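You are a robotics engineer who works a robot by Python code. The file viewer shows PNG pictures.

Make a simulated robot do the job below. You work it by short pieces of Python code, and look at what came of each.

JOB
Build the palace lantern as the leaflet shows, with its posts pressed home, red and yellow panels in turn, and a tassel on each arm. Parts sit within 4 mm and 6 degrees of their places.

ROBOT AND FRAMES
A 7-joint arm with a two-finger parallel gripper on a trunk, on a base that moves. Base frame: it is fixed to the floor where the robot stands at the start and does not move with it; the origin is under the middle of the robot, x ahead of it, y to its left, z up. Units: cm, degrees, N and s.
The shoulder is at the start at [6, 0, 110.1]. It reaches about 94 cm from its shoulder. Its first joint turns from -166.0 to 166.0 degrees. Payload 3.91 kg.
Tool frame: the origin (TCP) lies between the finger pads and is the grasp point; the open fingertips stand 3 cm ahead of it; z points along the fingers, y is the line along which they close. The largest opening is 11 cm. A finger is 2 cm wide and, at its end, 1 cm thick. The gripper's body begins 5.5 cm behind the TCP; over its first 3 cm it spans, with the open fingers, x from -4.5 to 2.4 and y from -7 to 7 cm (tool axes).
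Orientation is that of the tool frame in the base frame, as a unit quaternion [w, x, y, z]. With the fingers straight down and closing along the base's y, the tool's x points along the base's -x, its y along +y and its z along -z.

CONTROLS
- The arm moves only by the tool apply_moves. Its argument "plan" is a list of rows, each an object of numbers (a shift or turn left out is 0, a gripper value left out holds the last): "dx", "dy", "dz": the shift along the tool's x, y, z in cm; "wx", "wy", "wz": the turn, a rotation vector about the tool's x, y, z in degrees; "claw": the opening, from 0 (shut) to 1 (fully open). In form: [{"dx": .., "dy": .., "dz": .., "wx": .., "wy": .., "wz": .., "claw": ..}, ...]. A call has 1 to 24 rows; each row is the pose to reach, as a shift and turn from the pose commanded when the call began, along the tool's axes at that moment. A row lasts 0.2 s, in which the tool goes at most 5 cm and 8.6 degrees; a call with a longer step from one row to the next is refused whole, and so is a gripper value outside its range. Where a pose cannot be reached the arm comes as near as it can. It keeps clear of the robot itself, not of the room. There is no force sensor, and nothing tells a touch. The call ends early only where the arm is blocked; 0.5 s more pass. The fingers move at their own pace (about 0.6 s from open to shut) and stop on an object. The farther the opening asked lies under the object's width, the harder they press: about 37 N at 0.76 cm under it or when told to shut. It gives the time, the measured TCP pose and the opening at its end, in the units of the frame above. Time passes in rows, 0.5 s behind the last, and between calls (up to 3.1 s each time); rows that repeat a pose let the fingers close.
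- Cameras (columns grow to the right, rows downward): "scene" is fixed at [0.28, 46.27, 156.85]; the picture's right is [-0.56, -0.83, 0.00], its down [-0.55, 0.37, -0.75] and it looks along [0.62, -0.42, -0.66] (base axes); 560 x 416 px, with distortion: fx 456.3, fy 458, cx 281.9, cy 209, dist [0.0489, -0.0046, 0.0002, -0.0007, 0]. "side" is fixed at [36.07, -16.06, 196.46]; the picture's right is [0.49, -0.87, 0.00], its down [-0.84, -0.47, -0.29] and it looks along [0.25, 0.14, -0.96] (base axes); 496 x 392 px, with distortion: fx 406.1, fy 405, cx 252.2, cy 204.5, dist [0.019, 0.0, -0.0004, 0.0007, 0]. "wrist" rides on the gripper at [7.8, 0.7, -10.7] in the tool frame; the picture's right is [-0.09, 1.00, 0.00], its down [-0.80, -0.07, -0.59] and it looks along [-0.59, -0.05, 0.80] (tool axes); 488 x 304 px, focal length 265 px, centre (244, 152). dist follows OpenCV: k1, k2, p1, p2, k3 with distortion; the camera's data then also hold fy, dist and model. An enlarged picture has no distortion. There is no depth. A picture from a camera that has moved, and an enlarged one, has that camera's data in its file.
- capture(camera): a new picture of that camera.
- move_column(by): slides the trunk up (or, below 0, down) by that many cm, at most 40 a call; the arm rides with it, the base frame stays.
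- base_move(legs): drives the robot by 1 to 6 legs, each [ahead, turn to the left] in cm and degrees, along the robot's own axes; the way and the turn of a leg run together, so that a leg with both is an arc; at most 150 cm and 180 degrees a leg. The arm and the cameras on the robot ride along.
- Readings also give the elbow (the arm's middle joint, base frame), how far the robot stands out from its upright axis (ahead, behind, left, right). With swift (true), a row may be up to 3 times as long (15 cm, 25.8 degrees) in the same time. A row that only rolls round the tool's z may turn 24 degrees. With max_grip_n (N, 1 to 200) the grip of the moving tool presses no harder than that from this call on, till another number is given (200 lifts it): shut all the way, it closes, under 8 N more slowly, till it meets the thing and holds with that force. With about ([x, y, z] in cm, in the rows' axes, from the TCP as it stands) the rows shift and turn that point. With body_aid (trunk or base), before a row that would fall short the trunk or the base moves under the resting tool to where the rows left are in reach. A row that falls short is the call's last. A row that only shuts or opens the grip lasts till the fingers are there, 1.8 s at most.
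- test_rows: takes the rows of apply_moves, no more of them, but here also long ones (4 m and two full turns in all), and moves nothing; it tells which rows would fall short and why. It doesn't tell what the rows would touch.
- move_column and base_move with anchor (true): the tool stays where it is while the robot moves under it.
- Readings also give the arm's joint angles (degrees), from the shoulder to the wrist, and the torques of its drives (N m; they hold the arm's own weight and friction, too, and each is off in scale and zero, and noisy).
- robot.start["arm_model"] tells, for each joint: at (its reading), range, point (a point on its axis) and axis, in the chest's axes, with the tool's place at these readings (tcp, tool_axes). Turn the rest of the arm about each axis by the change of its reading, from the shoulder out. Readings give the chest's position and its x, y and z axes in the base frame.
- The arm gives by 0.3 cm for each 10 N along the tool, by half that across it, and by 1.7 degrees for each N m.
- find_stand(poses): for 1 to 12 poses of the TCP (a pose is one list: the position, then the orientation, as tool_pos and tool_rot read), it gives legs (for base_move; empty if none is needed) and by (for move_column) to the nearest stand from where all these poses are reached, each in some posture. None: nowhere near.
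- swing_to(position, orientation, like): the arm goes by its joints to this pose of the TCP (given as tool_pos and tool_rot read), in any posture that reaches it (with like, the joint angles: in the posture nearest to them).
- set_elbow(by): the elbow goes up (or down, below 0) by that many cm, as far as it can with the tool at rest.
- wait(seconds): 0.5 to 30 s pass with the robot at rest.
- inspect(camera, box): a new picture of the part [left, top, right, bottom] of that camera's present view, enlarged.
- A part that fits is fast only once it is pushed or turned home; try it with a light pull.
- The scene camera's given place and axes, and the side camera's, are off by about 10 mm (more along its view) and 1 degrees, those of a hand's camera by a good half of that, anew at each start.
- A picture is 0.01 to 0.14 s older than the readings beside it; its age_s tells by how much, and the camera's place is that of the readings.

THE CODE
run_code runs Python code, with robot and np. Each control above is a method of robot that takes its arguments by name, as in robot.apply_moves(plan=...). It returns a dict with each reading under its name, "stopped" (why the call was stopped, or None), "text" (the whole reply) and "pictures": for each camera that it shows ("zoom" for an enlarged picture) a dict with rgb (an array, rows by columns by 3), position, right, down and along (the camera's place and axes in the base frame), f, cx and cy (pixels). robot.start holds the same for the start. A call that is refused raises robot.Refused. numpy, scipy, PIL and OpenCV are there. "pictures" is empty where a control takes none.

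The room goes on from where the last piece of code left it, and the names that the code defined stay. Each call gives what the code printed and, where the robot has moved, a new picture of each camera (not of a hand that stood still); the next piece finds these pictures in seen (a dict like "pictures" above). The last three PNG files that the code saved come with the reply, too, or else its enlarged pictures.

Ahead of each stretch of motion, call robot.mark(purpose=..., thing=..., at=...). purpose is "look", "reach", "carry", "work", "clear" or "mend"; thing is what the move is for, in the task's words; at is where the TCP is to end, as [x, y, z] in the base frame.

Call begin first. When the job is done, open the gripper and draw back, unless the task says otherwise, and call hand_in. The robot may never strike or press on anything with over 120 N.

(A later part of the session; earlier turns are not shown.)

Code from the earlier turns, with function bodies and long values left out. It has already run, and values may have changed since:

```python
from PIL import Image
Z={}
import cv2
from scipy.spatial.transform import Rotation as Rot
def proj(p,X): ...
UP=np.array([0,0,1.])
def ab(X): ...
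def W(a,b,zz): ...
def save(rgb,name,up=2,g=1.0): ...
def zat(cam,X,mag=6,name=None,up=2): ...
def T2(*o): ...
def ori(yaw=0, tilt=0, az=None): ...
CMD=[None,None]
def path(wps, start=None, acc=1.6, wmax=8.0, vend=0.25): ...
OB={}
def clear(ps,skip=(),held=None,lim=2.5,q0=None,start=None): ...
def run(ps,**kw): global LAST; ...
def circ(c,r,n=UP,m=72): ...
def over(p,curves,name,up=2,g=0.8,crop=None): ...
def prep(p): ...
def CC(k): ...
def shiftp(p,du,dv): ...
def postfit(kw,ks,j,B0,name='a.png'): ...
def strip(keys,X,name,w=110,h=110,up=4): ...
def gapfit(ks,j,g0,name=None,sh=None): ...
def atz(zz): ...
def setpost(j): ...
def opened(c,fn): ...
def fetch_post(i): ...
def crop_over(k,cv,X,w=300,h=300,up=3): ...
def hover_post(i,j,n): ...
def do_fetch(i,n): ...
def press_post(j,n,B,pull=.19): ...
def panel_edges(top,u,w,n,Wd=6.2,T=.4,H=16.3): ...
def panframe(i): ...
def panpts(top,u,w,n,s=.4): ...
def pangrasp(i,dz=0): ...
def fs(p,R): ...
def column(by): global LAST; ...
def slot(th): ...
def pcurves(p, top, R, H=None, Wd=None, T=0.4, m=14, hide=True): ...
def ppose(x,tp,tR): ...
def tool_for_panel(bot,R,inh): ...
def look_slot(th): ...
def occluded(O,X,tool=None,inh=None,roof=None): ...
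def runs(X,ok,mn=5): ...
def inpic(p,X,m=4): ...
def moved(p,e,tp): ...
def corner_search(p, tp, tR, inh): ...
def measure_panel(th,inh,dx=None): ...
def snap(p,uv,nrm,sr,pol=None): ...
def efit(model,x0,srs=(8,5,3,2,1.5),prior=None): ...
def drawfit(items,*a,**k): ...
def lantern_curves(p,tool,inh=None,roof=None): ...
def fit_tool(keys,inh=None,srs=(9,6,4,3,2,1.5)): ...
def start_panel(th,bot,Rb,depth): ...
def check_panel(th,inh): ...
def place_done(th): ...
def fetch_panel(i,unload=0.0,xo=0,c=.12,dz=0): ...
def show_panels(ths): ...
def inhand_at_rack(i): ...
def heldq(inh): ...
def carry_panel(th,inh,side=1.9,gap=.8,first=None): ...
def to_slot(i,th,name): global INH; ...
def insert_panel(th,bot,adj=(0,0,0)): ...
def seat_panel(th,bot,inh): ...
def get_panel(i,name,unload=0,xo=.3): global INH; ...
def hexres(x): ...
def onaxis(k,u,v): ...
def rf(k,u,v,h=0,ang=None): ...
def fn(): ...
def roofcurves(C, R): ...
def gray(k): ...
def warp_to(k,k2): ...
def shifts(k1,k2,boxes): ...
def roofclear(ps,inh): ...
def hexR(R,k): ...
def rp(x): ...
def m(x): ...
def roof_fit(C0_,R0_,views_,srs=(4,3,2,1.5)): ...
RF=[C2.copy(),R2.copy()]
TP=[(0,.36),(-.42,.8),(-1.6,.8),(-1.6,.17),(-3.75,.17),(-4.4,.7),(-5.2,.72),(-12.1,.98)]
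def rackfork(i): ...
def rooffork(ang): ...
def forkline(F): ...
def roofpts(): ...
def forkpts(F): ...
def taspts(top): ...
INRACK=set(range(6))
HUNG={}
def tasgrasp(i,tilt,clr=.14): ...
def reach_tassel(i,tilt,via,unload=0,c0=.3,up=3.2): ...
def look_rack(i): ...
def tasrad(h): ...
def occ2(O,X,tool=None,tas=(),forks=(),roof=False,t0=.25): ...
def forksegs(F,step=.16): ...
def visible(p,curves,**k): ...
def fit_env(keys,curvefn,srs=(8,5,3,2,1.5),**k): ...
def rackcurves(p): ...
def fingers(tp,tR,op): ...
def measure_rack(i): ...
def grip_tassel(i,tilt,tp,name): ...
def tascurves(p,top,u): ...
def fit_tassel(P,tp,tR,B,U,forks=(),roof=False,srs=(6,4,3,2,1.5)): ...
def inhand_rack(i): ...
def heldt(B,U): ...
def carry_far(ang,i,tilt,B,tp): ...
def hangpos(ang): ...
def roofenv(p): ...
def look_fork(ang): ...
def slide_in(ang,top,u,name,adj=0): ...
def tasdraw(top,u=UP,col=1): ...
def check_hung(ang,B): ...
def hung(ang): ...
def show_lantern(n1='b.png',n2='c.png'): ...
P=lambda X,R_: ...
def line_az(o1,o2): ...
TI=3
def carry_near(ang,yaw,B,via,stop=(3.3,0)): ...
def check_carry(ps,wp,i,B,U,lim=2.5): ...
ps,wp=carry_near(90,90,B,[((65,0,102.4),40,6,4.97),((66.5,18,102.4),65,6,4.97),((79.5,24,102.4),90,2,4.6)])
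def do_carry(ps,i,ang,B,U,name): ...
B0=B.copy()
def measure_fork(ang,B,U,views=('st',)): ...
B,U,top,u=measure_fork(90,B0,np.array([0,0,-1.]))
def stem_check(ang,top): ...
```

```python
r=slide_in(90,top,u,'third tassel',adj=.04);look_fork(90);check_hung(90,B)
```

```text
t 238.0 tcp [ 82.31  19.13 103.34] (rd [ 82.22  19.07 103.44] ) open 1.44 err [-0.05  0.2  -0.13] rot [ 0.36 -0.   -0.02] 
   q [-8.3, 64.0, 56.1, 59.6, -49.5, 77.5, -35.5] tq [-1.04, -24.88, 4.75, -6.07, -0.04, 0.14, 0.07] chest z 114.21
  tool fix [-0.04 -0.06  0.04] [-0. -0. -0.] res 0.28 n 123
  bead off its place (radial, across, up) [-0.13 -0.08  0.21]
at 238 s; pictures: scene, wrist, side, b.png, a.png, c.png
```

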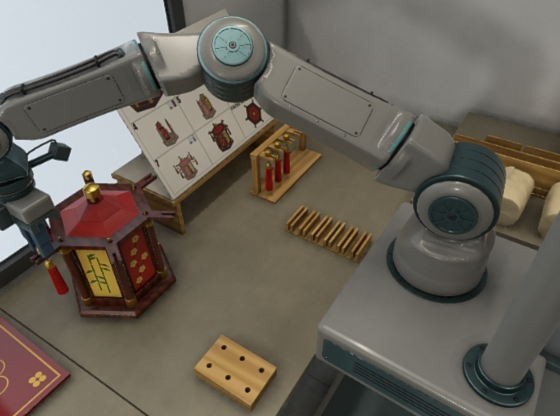

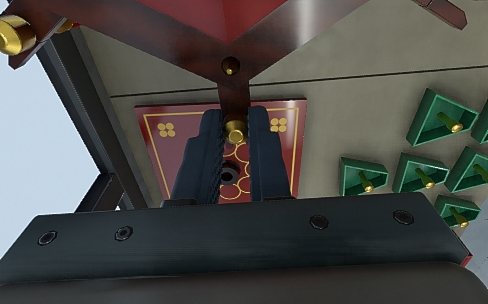

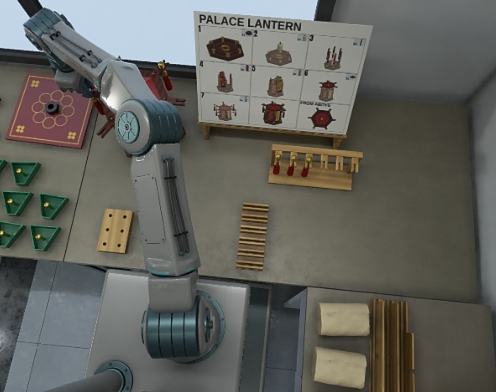

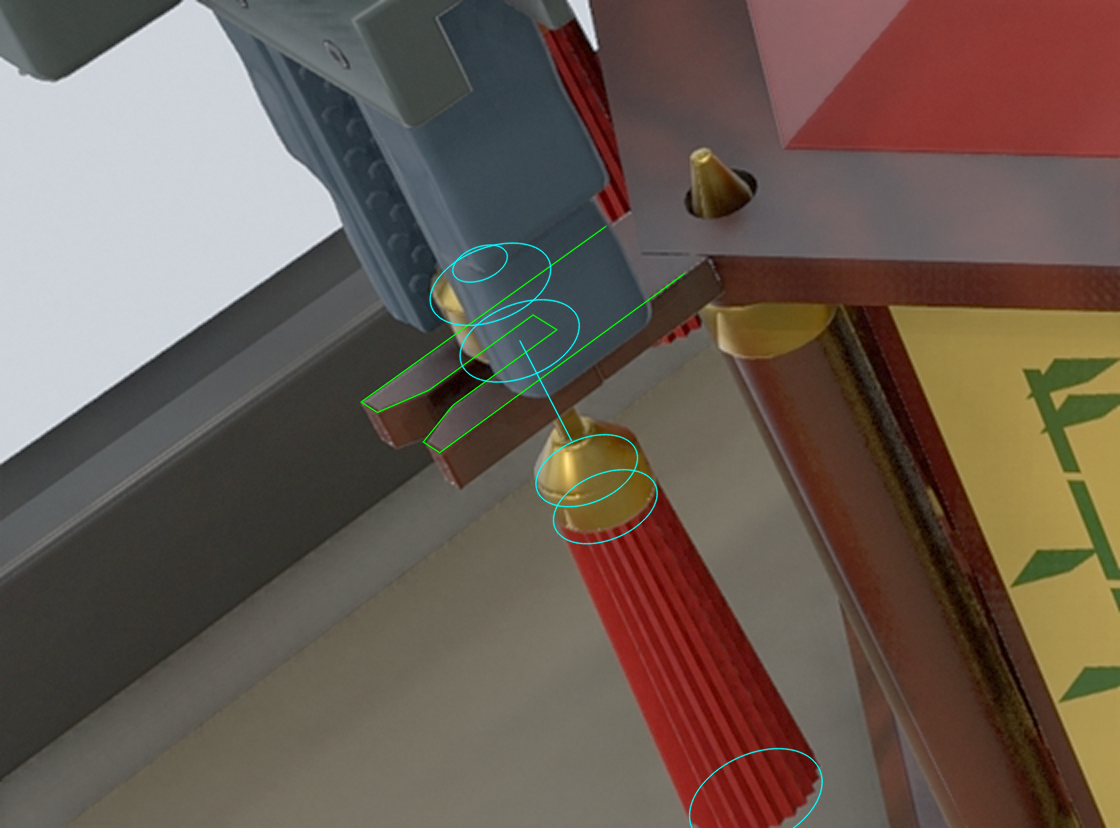

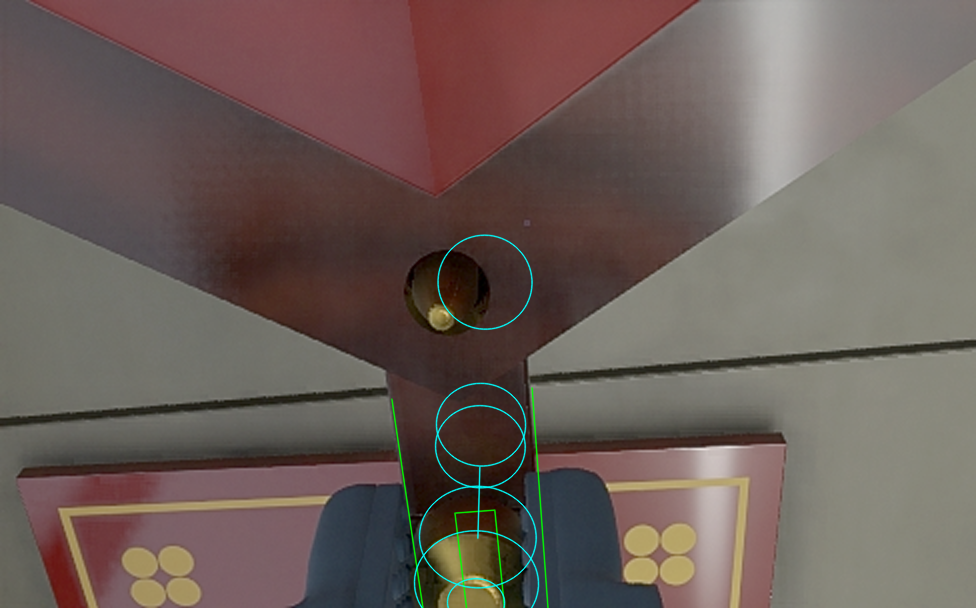

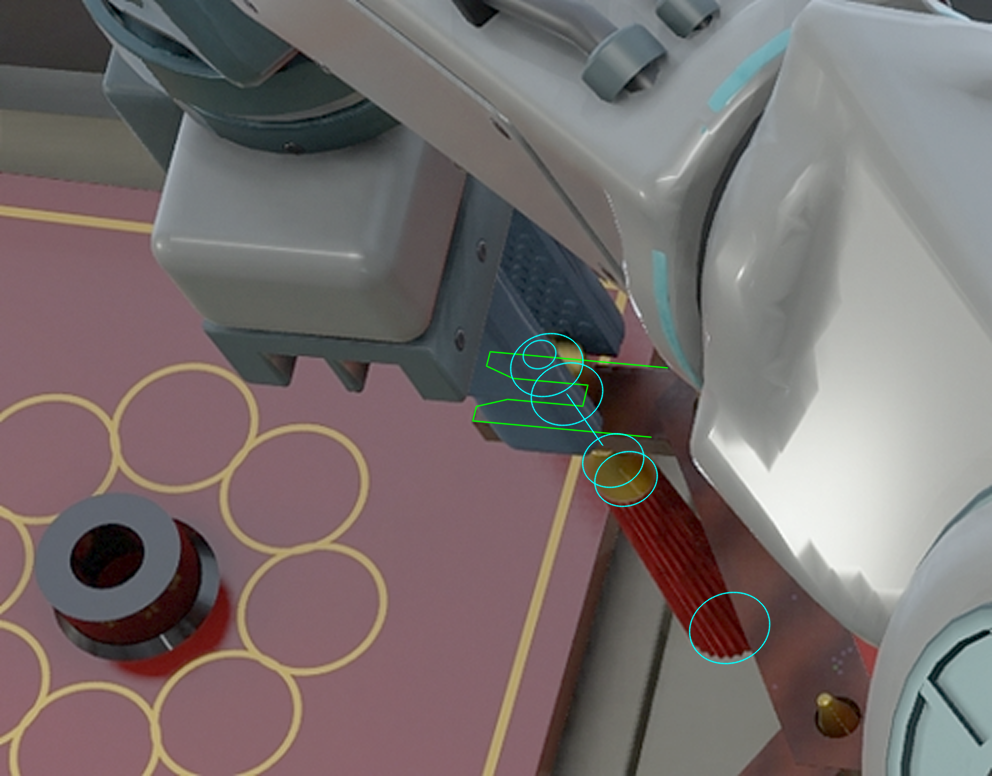

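```python
hung(90);TI=2
ps,g=reach_tassel(TI,0,[dict(p=W(73.5,11,106.5),R=ori(72),r=6,v=4.9),dict(p=W(70,-15,104.5),R=ori(30),r=9,v=4.9)],unload=-.18,c0=.28,up=3.6);Q=clear(ps,lim=3)
for (p_,R_,c),q in zip(ps,Q): print(ab(p_).round(1),round(c,2),q.round(0))
Z['Ls2']=zat('scene',W(81,-9,91),6);Z['Ld2']=zat('side',W(81,-9,91),6);save(Z['Ls2']['rgb'],'a.png',2,.65);save(Z['Ld2']['rgb'],'b.png',2,.65)
```

```text
20 rows, reach 46.3..67.7 {('roof', 'fing'): (0.94, 0), ('L4', 'fing'): (1.73, 0), ('F90', 'fing'): (0.28, 0), ('H90', 'fing'): (0.0, 0), ('L3', 'fing'): (2.79, 6), ('L2', 'fing'): (2.11, 7), ('F210', 'fing'): (2.68, 8), ('T1', 'fing'): (1.5, 19), ('T2', 'fing'): (1.26, 19), ('RF1', 'fing'): (2.46, 19), ('RF2', 'fing'): (2.35, 19), ('rack', 'fing'): (2.82, 19), ('RF3', 'fing'): (2.36, 19)}
  q end [ 56.  45.  40. 100. -36.  49.  -2.] min [ -9.  33.  40.  57. -50.  49. -36.] max [ 57.  64.  58. 114. -34.  81.   0.] maxstep [ 7.  6.  3. 14.  2.  6. 10.] elbow [ 43. -38. 139.]
[ 82.4  18.9 103.3] 0.0 [ -9.  64.  56.  59. -50.  78. -36.]
[ 82.4  18.9 103.3] 0.28 [ -9.  64.  56.  59. -50.  78. -36.]
[ 82.4  18.9 104.1] 0.28 [ -9.  64.  56.  58. -49.  79. -36.]
[ 82.3  18.9 106.2] 0.28 [ -9.  63.  57.  57. -49.  81. -36.]
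[ 80.2  17.  106.8] 0.28 [ -4.  58.  57.  67. -47.  77. -30.]
[ 76.8  13.9 106.6] 0.28 [  2.  53.  58.  80. -45.  72. -20.]
[ 74.1   9.9 106.4] 0.28 [  9.  47.  58.  91. -43.  66. -12.]
[ 72.7   5.3 106.1] 0.28 [ 15.  43.  58.  99. -41.  62.  -7.]
[ 72.1   0.5 105.7] 0.28 [ 22.  40.  57. 104. -40.  59.  -4.]
[ 71.4  -4.3 105.3] 0.28 [ 28.  37.  57. 108. -38.  56.  -2.]
[ 70.8  -9.1 104.9] 0.28 [ 34.  35.  56. 111. -36.  53.  -0.]
[ 70.4 -13.8 104.5] 0.28 [ 39.  34.  54. 113. -35.  51.   0.]
[ 70.2 -18.6 104. ] 0.28 [ 44.  33.  52. 114. -35.  50.   0.]
[ 70.2 -23.5 103.4] 0.28 [ 48.  34.  50. 113. -34.  49.   0.]
[ 70.4 -28.3 102.7] 0.28 [ 51.  35.  47. 111. -34.  49.  -0.]
[ 70.5 -33.  102.1] 0.28 [ 54.  37.  45. 107. -34.  50.  -0.]
[ 70.6 -37.  101.5] 0.28 [ 56.  39.  43. 104. -34.  50.  -0.]
[ 70.8 -39.4 100.4] 0.28 [ 57.  41.  41. 102. -34.  50.  -1.]
[ 71.  -40.8  98.9] 0.28 [ 57.  44.  40. 100. -35.  50.  -1.]
[ 71.1 -41.2  98.3] 0.28 [ 56.  45.  40. 100. -36.  49.  -2.]
at 238 s; pictures: a.png, b.png
```

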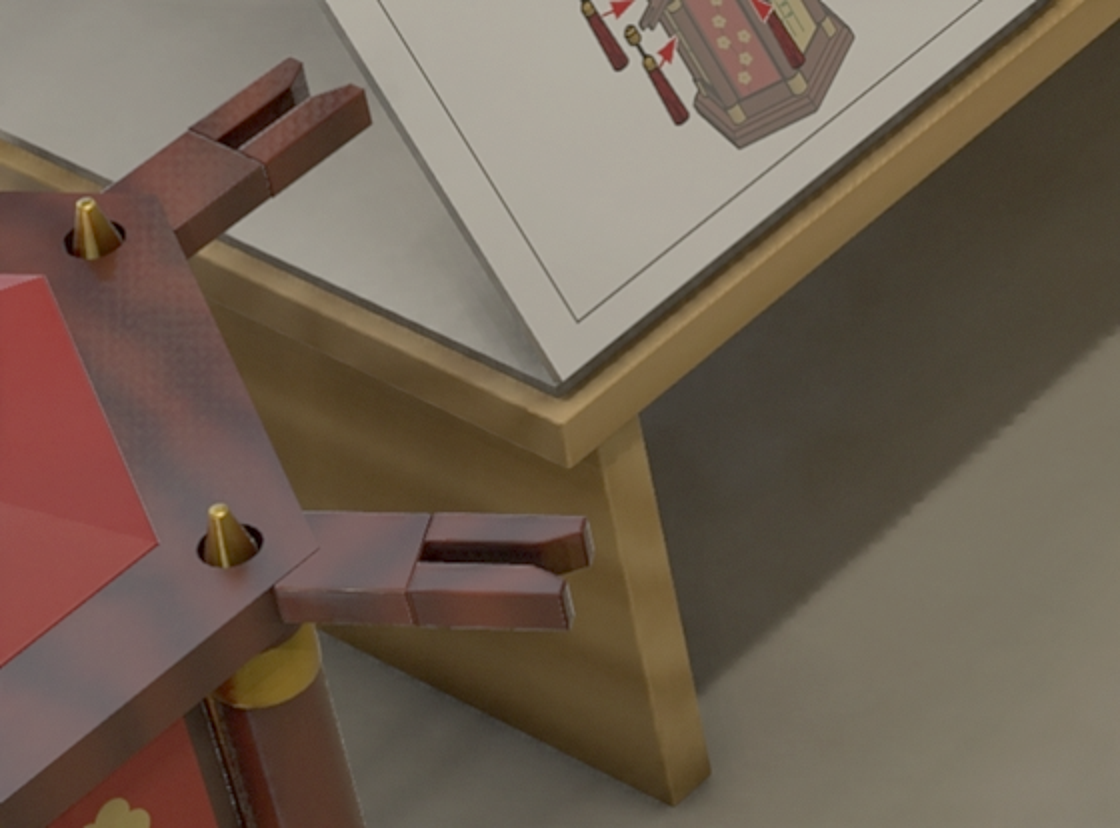

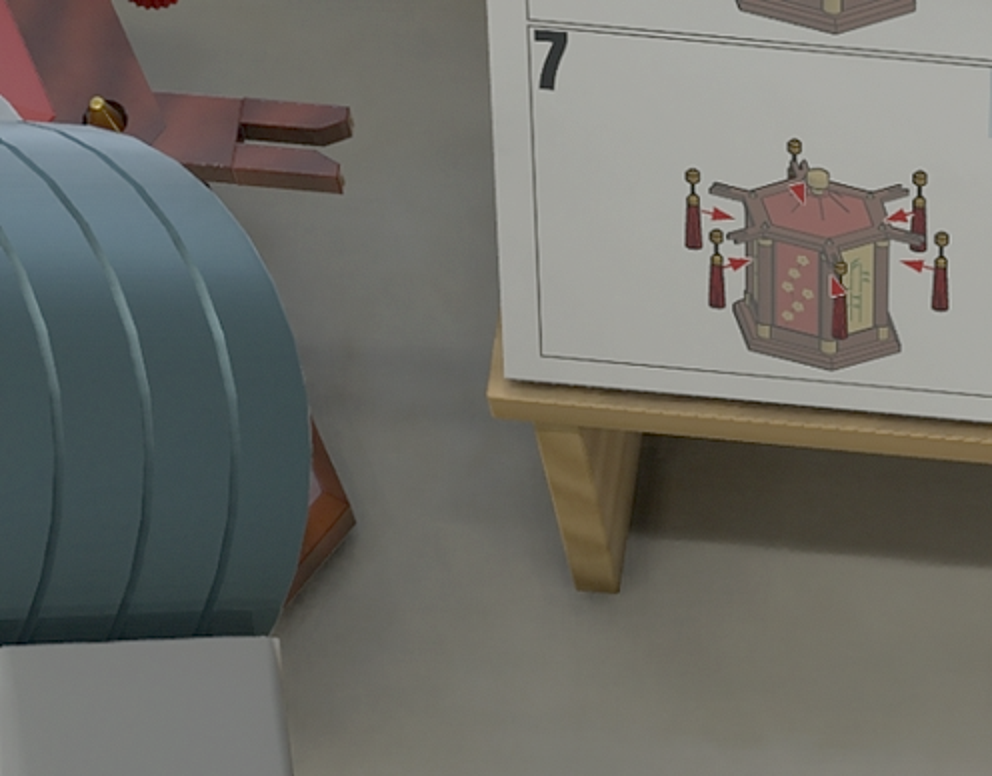

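```python
print('shelf corner top',T2(('Ls2',566,424),('Ld2',487,393)),'bottom',T2(('Ls2',569,467),('Ld2',494,416)),'leaflet corner',T2(('Ls2',562,381),('Ld2',504,377)))
robot.mark(purpose='reach',thing='fourth tassel',at=g.tolist())
run(ps);look_rack(TI);tp,tR=measure_rack(TI);print(ab(tp-g));show_lantern()
```

```text
shelf corner top (array([80.729, -8.841, 90.984]), array([0.09, 0.09])) bottom (array([80.799, -8.832, 89.847]), array([0.009, 0.009])) leaflet corner (array([80.987, -9.267, 91.553]), array([0.006, 0.006]))
t 242.8 tcp [ 70.83 -41.08  98.  ] (rd [ 70.76 -41.14  97.87] ) open 3.02 err [-0.3   0.14 -0.29] rot [-0.05  0.   -0.01] 
   q [57.4, 44.5, 40.4, 100.6, -37.0, 48.9, -0.7] tq [-0.84, -19.83, 3.04, -6.06, 0.0, -0.01, 0.12] chest z 114.18
  tool fix [ 0.02 -0.04  0.04] [ 0.04  0.02 -0.01] res 0.26 n 714
[-0.38  -0.049  1.905]
at 243 s; pictures: scene, wrist, side, a.png, b.png, c.png
```

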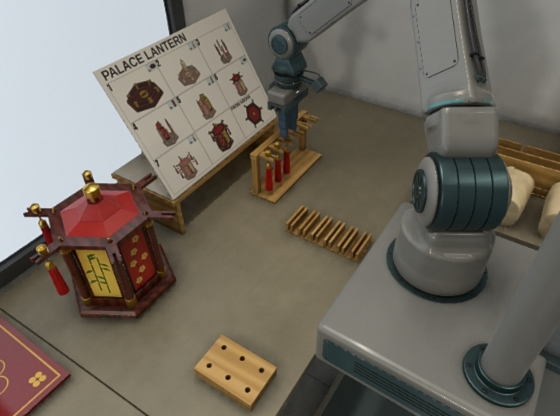

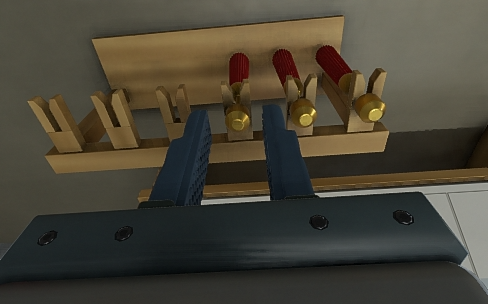

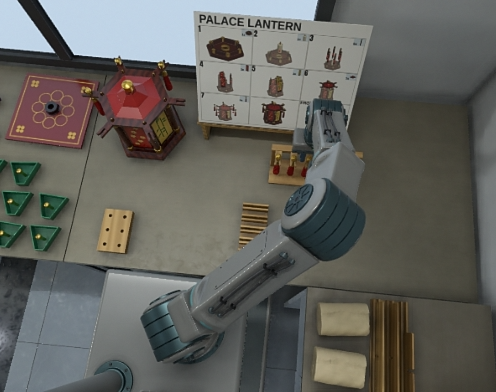

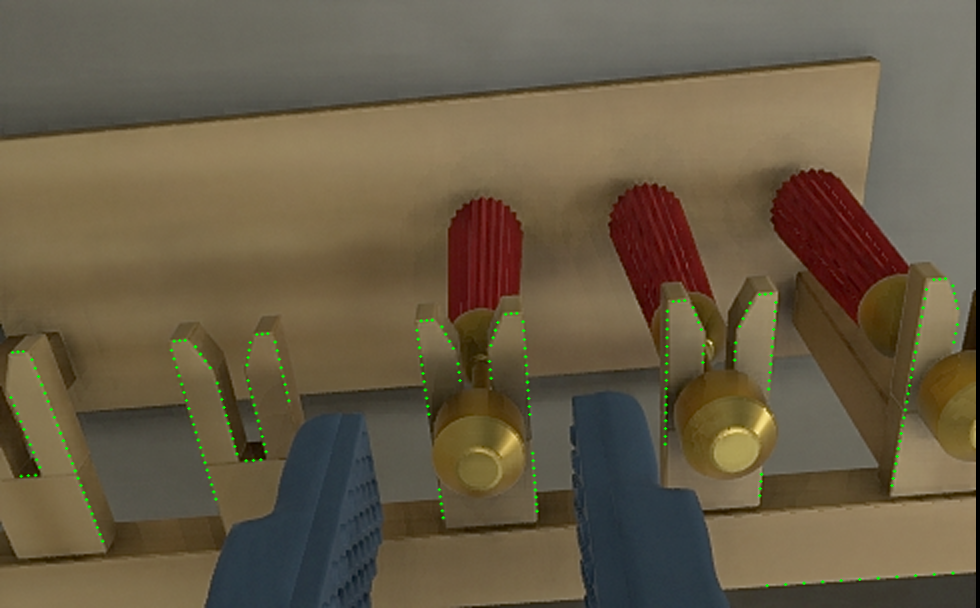

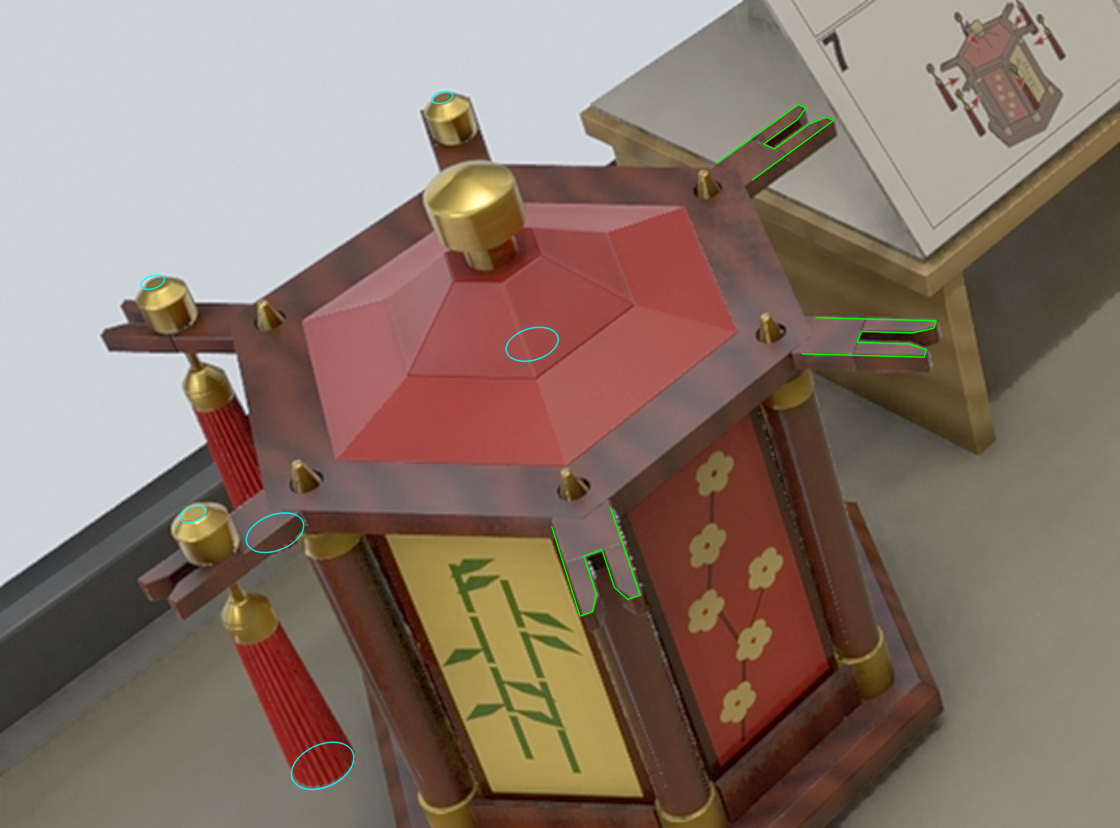

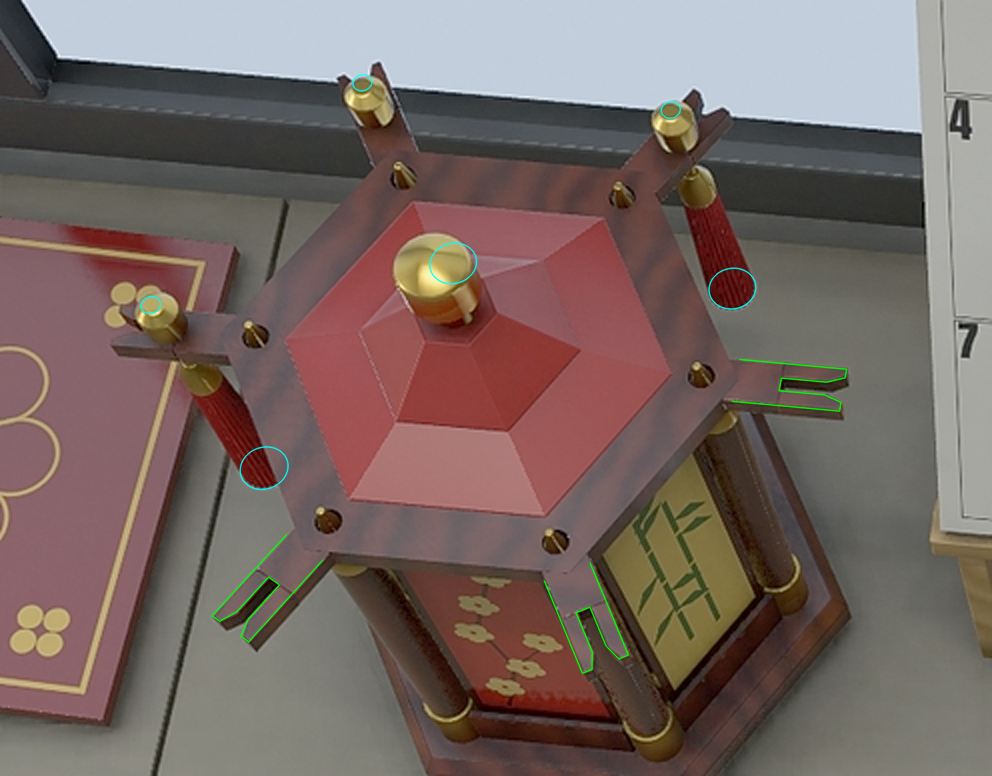

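```python
def refit_roof():
    global RF
    C0,R0=RF;P=[CC('Ls'),CC('Ld')];cur=[visible(p,roofenv(p),tas=[(t,UP) for t in HUNG.values()],roof=True) for p in P]
    def T(x): return Rot.from_euler('z',x[2],degrees=True).as_matrix(),W(x[0],x[1],0)
    def m(x): dR,t=T(x);return [(p,(c-C0)@dR.T+C0+t) for p,cs in zip(P,cur) for c in cs]
    x,e=efit(m,np.zeros(3),srs=(2.5,2,1.5));dR,t=T(x);RF=[C0+t,dR@R0];print('roof moved',x.round(3),'res %.2f'%e,'now',ab(RF[0]).round(2))
refit_roof()
r,tp,tR=grip_tassel(TI,0,tp,'fourth tassel');assert 1.3<r['opening']<1.6
B,U,tp,tR=inhand_rack(TI)
ps,wp=carry_near(270,90,B,[((68,-16,102.3),55,6,4.97),((76.5,-7.6,102.35),90,2,4.2)],stop=(2.9,-2.2));check_carry(ps,wp,TI,B,U,3.5)
```

```text
roof moved [-0.006 -0.011  0.176] res 0.32 now [ 82.12   7.32 100.07]
t 244.4 tcp [ 71.24 -40.97  96.28] (rd [ 71.26 -41.03  96.17] ) open 1.42 err [-0.28  0.21 -0.1 ] rot [-0.14 -0.05 -0.02] 
   q [56.7, 46.9, 40.1, 100.2, -39.4, 47.9, 1.2] tq [-0.86, -20.33, 3.49, -5.42, 0.1, 0.05, 0.14] chest z 114.17
  tool fix [ 0.05 -0.05 -0.07] [0.06 0.02 0.  ] res 0.27 n 648
  tool-g [0.05 0.05 0.07]
  tool fix [ 0.05 -0.05 -0.07] [0.06 0.02 0.  ] res 0.27 n 648
  from rack [ 0.052 -0.056  1.604]
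  in hand [-0.004  0.061  1.604] change [0.06 0.12 0.   0.41 0.07] lean [0.1 0.4] res 0.31
18 rows, reach 43.5..56.5 {('rack', 'fing'): (2.19, 0), ('rack', 'held'): (2.28, 0), ('T1', 'fing'): (2.51, 0), ('T1', 'held'): (2.43, 0), ('RF1', 'fing'): (2.53, 0), ('RF1', 'held'): (2.38, 3), ('RF3', 'fing'): (2.35, 0), ('RF3', 'held'): (2.76, 0), ('RF0', 'held'): (2.3, 4), ('T0', 'held'): (3.49, 4), ('leaflet', 'held'): (1.17, 17), ('stand', 'held'): (0.8, 17), ('F270', 'fing'): (0.91, 17), ('F270', 'held'): (1.03, 17)}
  q end [ 29.  53.  62.  91. -50.  67. -46.] min [ 29.  34.  41.  91. -50.  43. -46.] max [ 62.  53.  63. 119. -37.  67.   5.] maxstep [4. 4. 3. 5. 2. 3. 6.] elbow [ 54. -28. 136.]
77 rows, reach 43.5..56.5 {('rack', 'fing'): (1.86, 0), ('rack', 'held'): (2.04, 0), ('T1', 'fing'): (2.51, 0), ('T1', 'held'): (2.42, 0), ('RF1', 'fing'): (2.49, 0), ('RF1', 'held'): (2.34, 13), ('RF3', 'fing'): (2.32, 0), ('RF3', 'held'): (2.73, 3), ('RF0', 'held'): (2.22, 24), ('T0', 'held'): (3.48, 23), ('stand', 'held'): (0.8, 76), ('leaflet', 'held'): (1.17, 76), ('F270', 'fing'): (0.91, 76), ('F270', 'held'): (1.03, 76)}
  q end [ 29.  53.  62.  91. -50.  67. -46.] min [ 29.  34.  41.  91. -50.  43. -46.] max [ 62.  53.  63. 119. -37.  67.   5.] maxstep [1. 1. 1. 1. 0. 1. 1.] elbow [ 54. -28. 136.]
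[ 70.8 -41.1  95.2] [ 57.  46.  41. 101. -39.  48.   1.]
[ 68.5 -41.1  95.3] [ 60.  44.  41. 105. -39.  46.   0.]
[ 66.4 -40.2  95.6] [ 62.  41.  41. 110. -39.  44.   1.]
[ 66.  -36.2  96.9] [ 60.  38.  43. 114. -38.  43.   5.]
[ 66.  -32.4  98. ] [ 58.  35.  46. 117. -37.  43.   4.]
[ 66.3 -29.6  98.7] [ 57.  35.  49. 118. -38.  44.   1.]
[ 66.7 -27.   99.4] [ 56.  34.  51. 119. -39.  45.  -3.]
[ 67.  -24.4 100.1] [ 55.  34.  54. 119. -39.  46.  -7.]
[ 67.3 -21.8 100.8] [ 53.  34.  57. 119. -40.  48. -11.]
[ 67.8 -19.2 101.4] [ 51.  35.  59. 119. -41.  49. -14.]
[ 68.7 -16.8 101.9] [ 48.  37.  61. 117. -42.  51. -18.]
[ 69.9 -14.6 102.2] [ 45.  39.  62. 115. -43.  54. -23.]
[ 71.5 -12.6 102.3] [ 42.  41.  63. 111. -45.  56. -28.]
[ 73.4 -10.7 102.3] [ 38.  44.  63. 107. -47.  59. -33.]
[ 75.3  -8.8 102.3] [ 35.  47.  63. 102. -48.  62. -40.]
[ 77.3  -7.6 102.3] [ 32.  50.  63.  98. -49.  64. -44.]
[ 79.2  -7.3 102.3] [ 30.  52.  62.  93. -50.  66. -46.]
[ 80.1  -7.2 102.3] [ 29.  53.  62.  91. -50.  67. -46.]
at 244 s; pictures: scene, wrist, side, b.png, a.png
```

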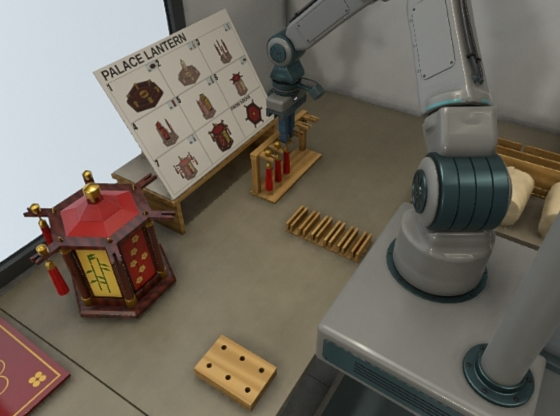

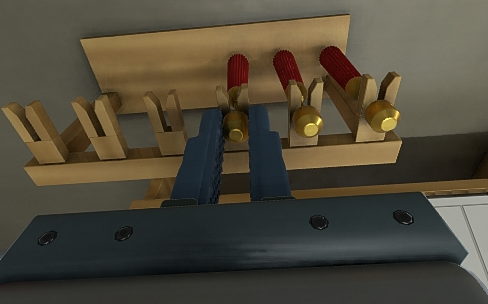

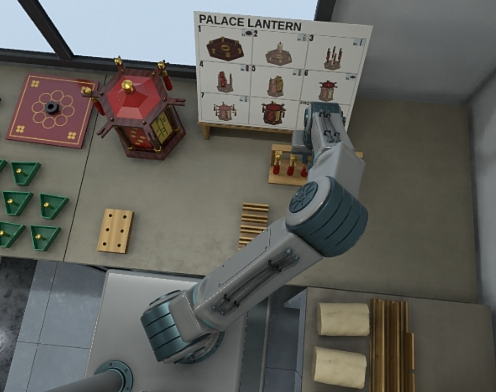

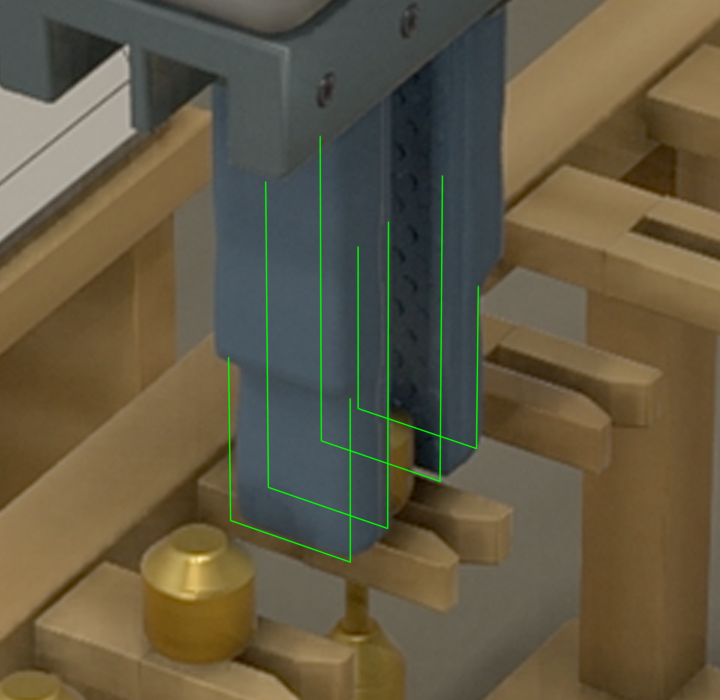

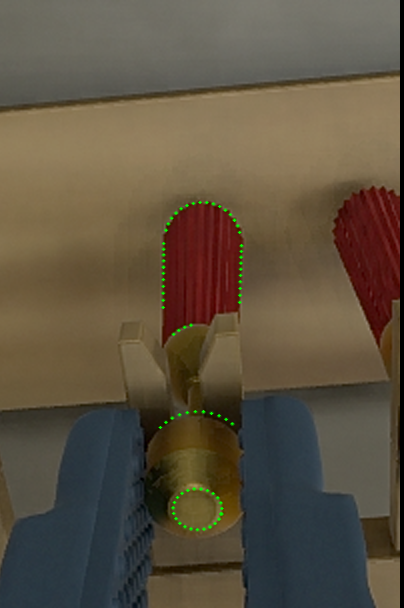

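```python
def do_carry(ps,i,ang,B,U,name):
    robot.mark(purpose='carry',thing=name,at=(hangpos(ang)-ps[-1][1]@B).tolist())
    r=run(ps);INRACK.discard(i);del OB['T%d'%i]
    look_fork(ang);assert r['opening']>1.2
    return measure_fork(ang,B,U,views=())
B[1]=.02;B0=B.copy();U0=U.copy();B,U,top,u=do_carry(ps,TI,270,B,U,'fourth tassel');print(ab(top),ab(top-u*12.1))
```

```text
t 248.5 tcp [ 79.65  -6.97 103.76] (rd [ 79.65  -7.18 103.92] ) open 1.42 err [-0.46  0.2  -0.19] rot [ 0.16 -0.06 -0.11] 
   q [29.3, 52.1, 62.2, 92.5, -49.3, 66.5, -45.8] tq [-0.94, -20.1, 5.87, -6.05, 0.15, 0.13, 0.01] chest z 113.84
  tool fix [-0.   -0.06 -0.04] [-0.  0. -0.] res 0.16 n 6
  in hand [-0.026  0.025  1.602] change [ 0.02  0.01  0.   -0.2   0.2 ] lean [-0.3  0. ] res 0.28
  stem in fork frame [ 2.84 -2.41] bead over fork 0.48
[ 79.625  -7.    102.117] [79.687 -7.009 90.017]
at 248 s; pictures: scene, wrist, side, a.png, b.png, c.png
```

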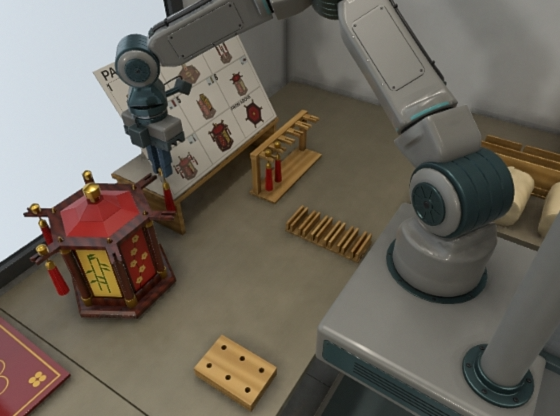

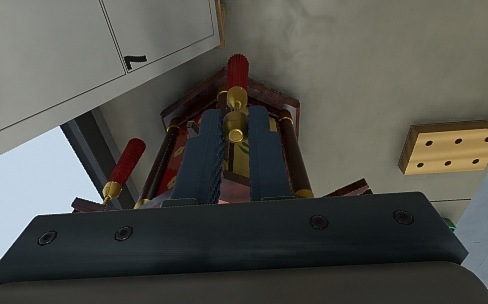

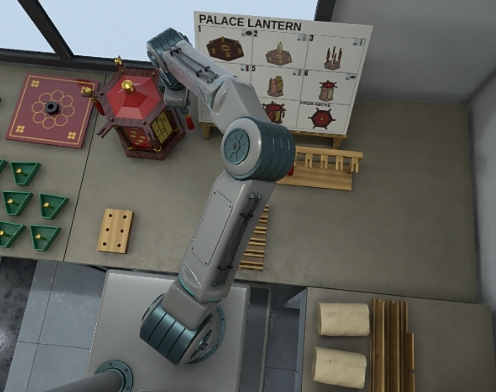

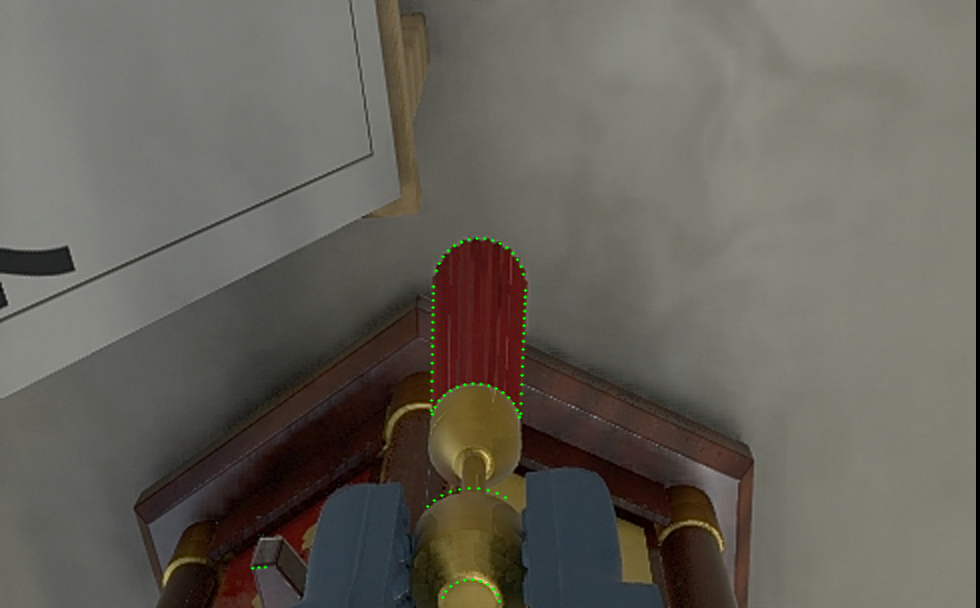

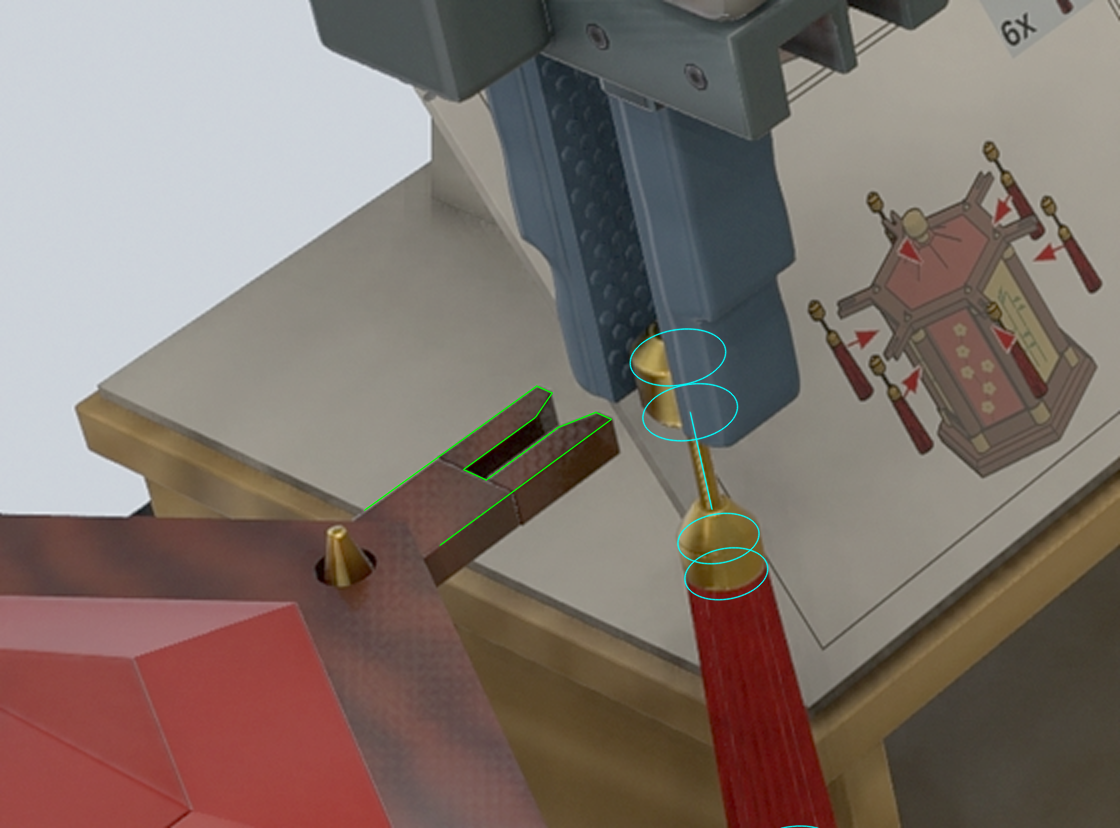

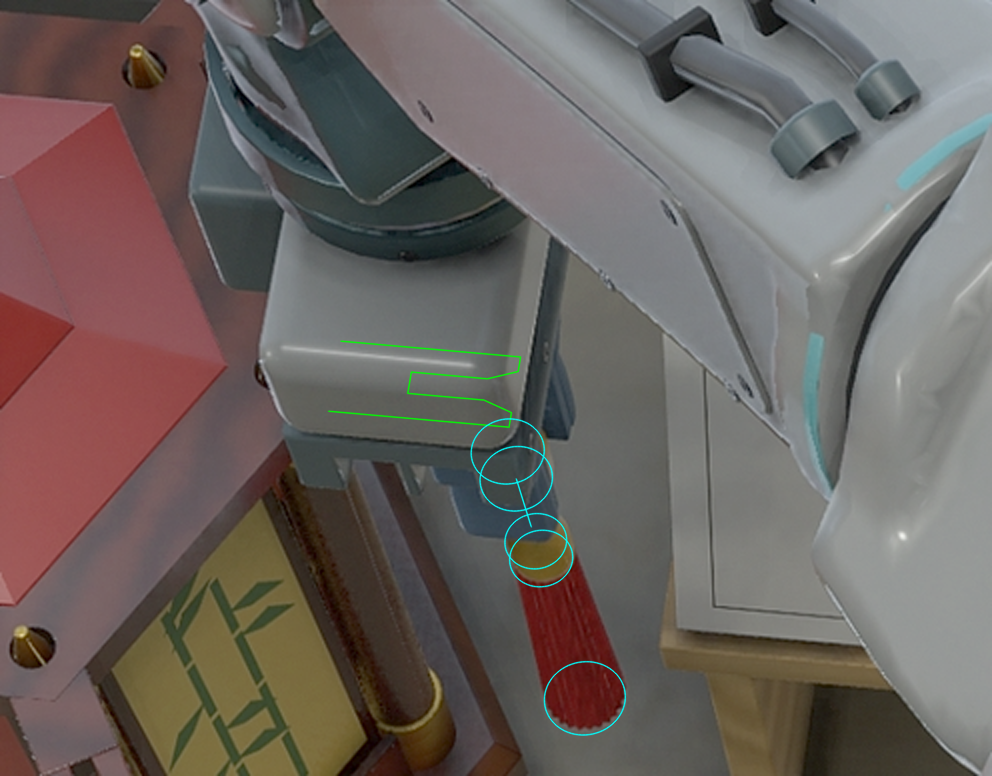

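```python
def world_tassel(top,u,views,srs=(6,4,3,2,1.5),show='b.png'):
    P=[CC(k) for k in views]
    def cur(p,t,which):
        cv=tascurves(p,t,u);return [cv[n] for n in which]
    sel=[(p,[n for n in w if inpic(p,cur(p,top,[n])[0]).sum()>3]) for p,w in zip(P,views.values())]
    m=lambda x:[(p,c) for p,w in sel for c in cur(p,top+W(*x),w)]
    x,e=efit(m,np.zeros(3),srs=srs,prior=lambda x:x/.15);print('  world fix',x.round(3),'res %.2f'%e);drawfit(m(x),show,(500,700));return top+W(*x)
Z['st2']=zat('scene',top-UP*6,5.5)
top2=world_tassel(top,u,{'st2':[2,3,4,5,6,7],'dt':[2,3,4,5]})
F,A=rooffork(270);print(ab(top2),(A.T@(top2-u*2.3-F)).round(2),(top2-F)[2]-1.6)
tp_,tR_,it_,P_=fit_tool(['wt','wtf']);print(ab(tp_+tR_@B));drawfit([q for q in it_ if q[0]['rgb'] is Z['wt']['rgb']],'a.png')
```

```text
world fix [ 0.065 -0.041  0.108] res 0.24
[ 79.691  -7.042 102.225] [ 2.88 -2.35 -0.11] 0.5880403638204768
  tool fix [ 0.1  -0.09  0.04] [ 0.   -0.02  0.01] res 0.23 n 152
[ 79.73   -7.028 102.199]
at 248 s; pictures: b.png, a.png
```

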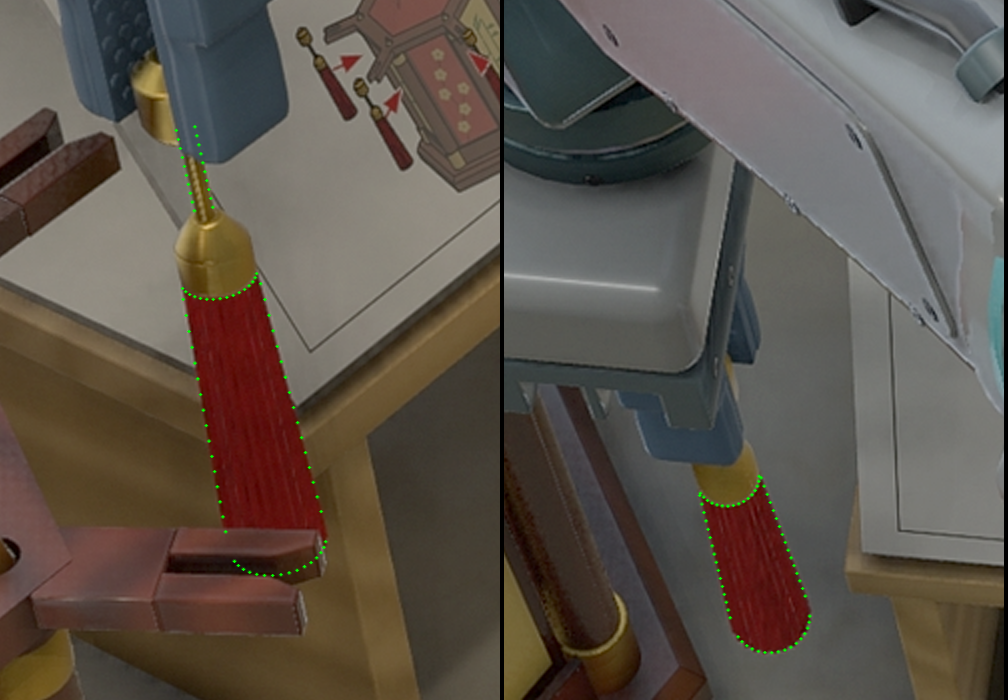

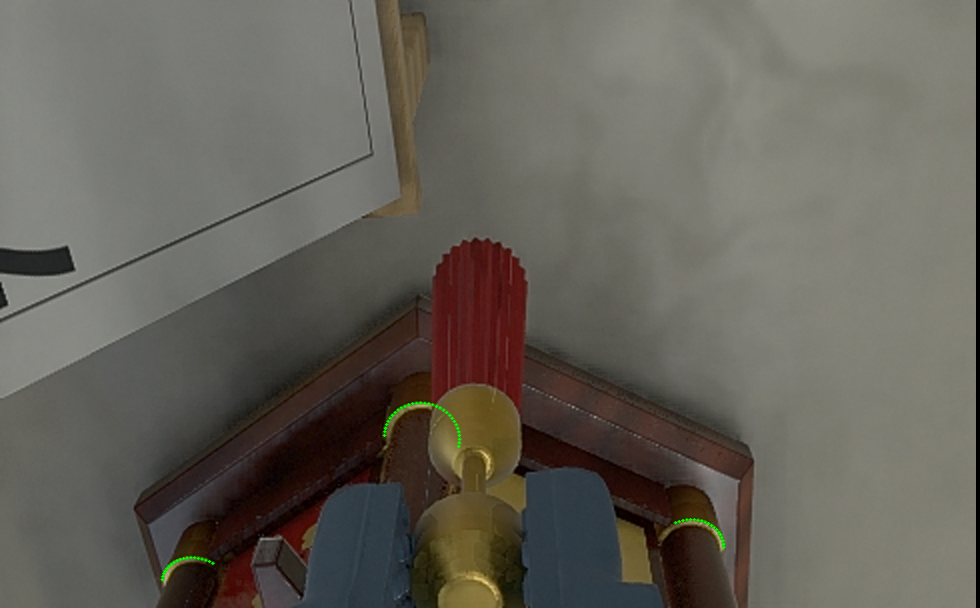

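```python
top=(top2+tp_+tR_@B)/2;x=A.T@(top-u*2.3-F);h=(top-F)[2]-1.6;print(x,h)
lat=-A[:,1]*x[1];rad=-A[:,0]*(x[0]-.47)
ps=path([dict(p=CMD[0]+lat+A[:,0]*.04,v=1.0)],acc=.5,vend=.15)
ps+=path([dict(p=CMD[0]+lat+rad-UP*(h-.3),r=.25,v=.9),dict(p=CMD[0]+lat+rad-UP*(h+.02),v=.5)],start=ps[-1][:2],acc=.4,vend=.12)
for p_,R_,c in ps: print((A.T@(p_-CMD[0])+[x[0],x[1],h]).round(2))
robot.mark(purpose='carry',thing='fourth tassel',at=ps[-1][0].tolist())
r=run(ps);look_fork(270)
def check_hung(ang,B):
    F,A=rooffork(ang);tp,tR,it,P=fit_tool(['wt','wtf']);top=tp+tR@B;print('  bead off its place (radial, across, up)',(A.T@(top-hangpos(ang))).round(2))
    cv=[forkline((F,A))]+tasdraw(hangpos(ang));over('st',cv,'b.png',2,.65);over(P[0] if 0 else 'wt',cv,'a.png',2,.65);over('dt',cv,'c.png',2,.65)
check_hung(270,B)
```

```text
[ 2.877 -2.329 -0.124] 0.5751478551422848
[ 2.88 -1.97  0.58]
[ 2.9  -1.16  0.58]
[ 2.91 -0.36  0.58]
[2.92 0.   0.58]
[ 2.62 -0.    0.54]
[ 1.96 -0.    0.47]
[ 1.11 -0.    0.37]
[ 0.5  -0.    0.25]
[ 0.47 -0.   -0.02]
t 250.6 tcp [ 82.19  -4.65 103.24] (rd [ 82.18  -4.68 103.24] ) open 1.42 err [-0.26  0.12 -0.12] rot [ 0.17 -0.2  -0.25] 
   q [23.6, 55.0, 60.0, 85.7, -49.5, 68.4, -46.2] tq [-0.26, -20.38, 4.89, -5.38, -0.1, -0.13, 0.06] chest z 113.84
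  tool fix [-0.02  0.02  0.01] [ 0.   -0.01  0.03] res 0.21 n 153
  bead off its place (radial, across, up) [0.   0.1  0.01]
at 251 s; pictures: scene, wrist, side, b.png, a.png, c.png
```

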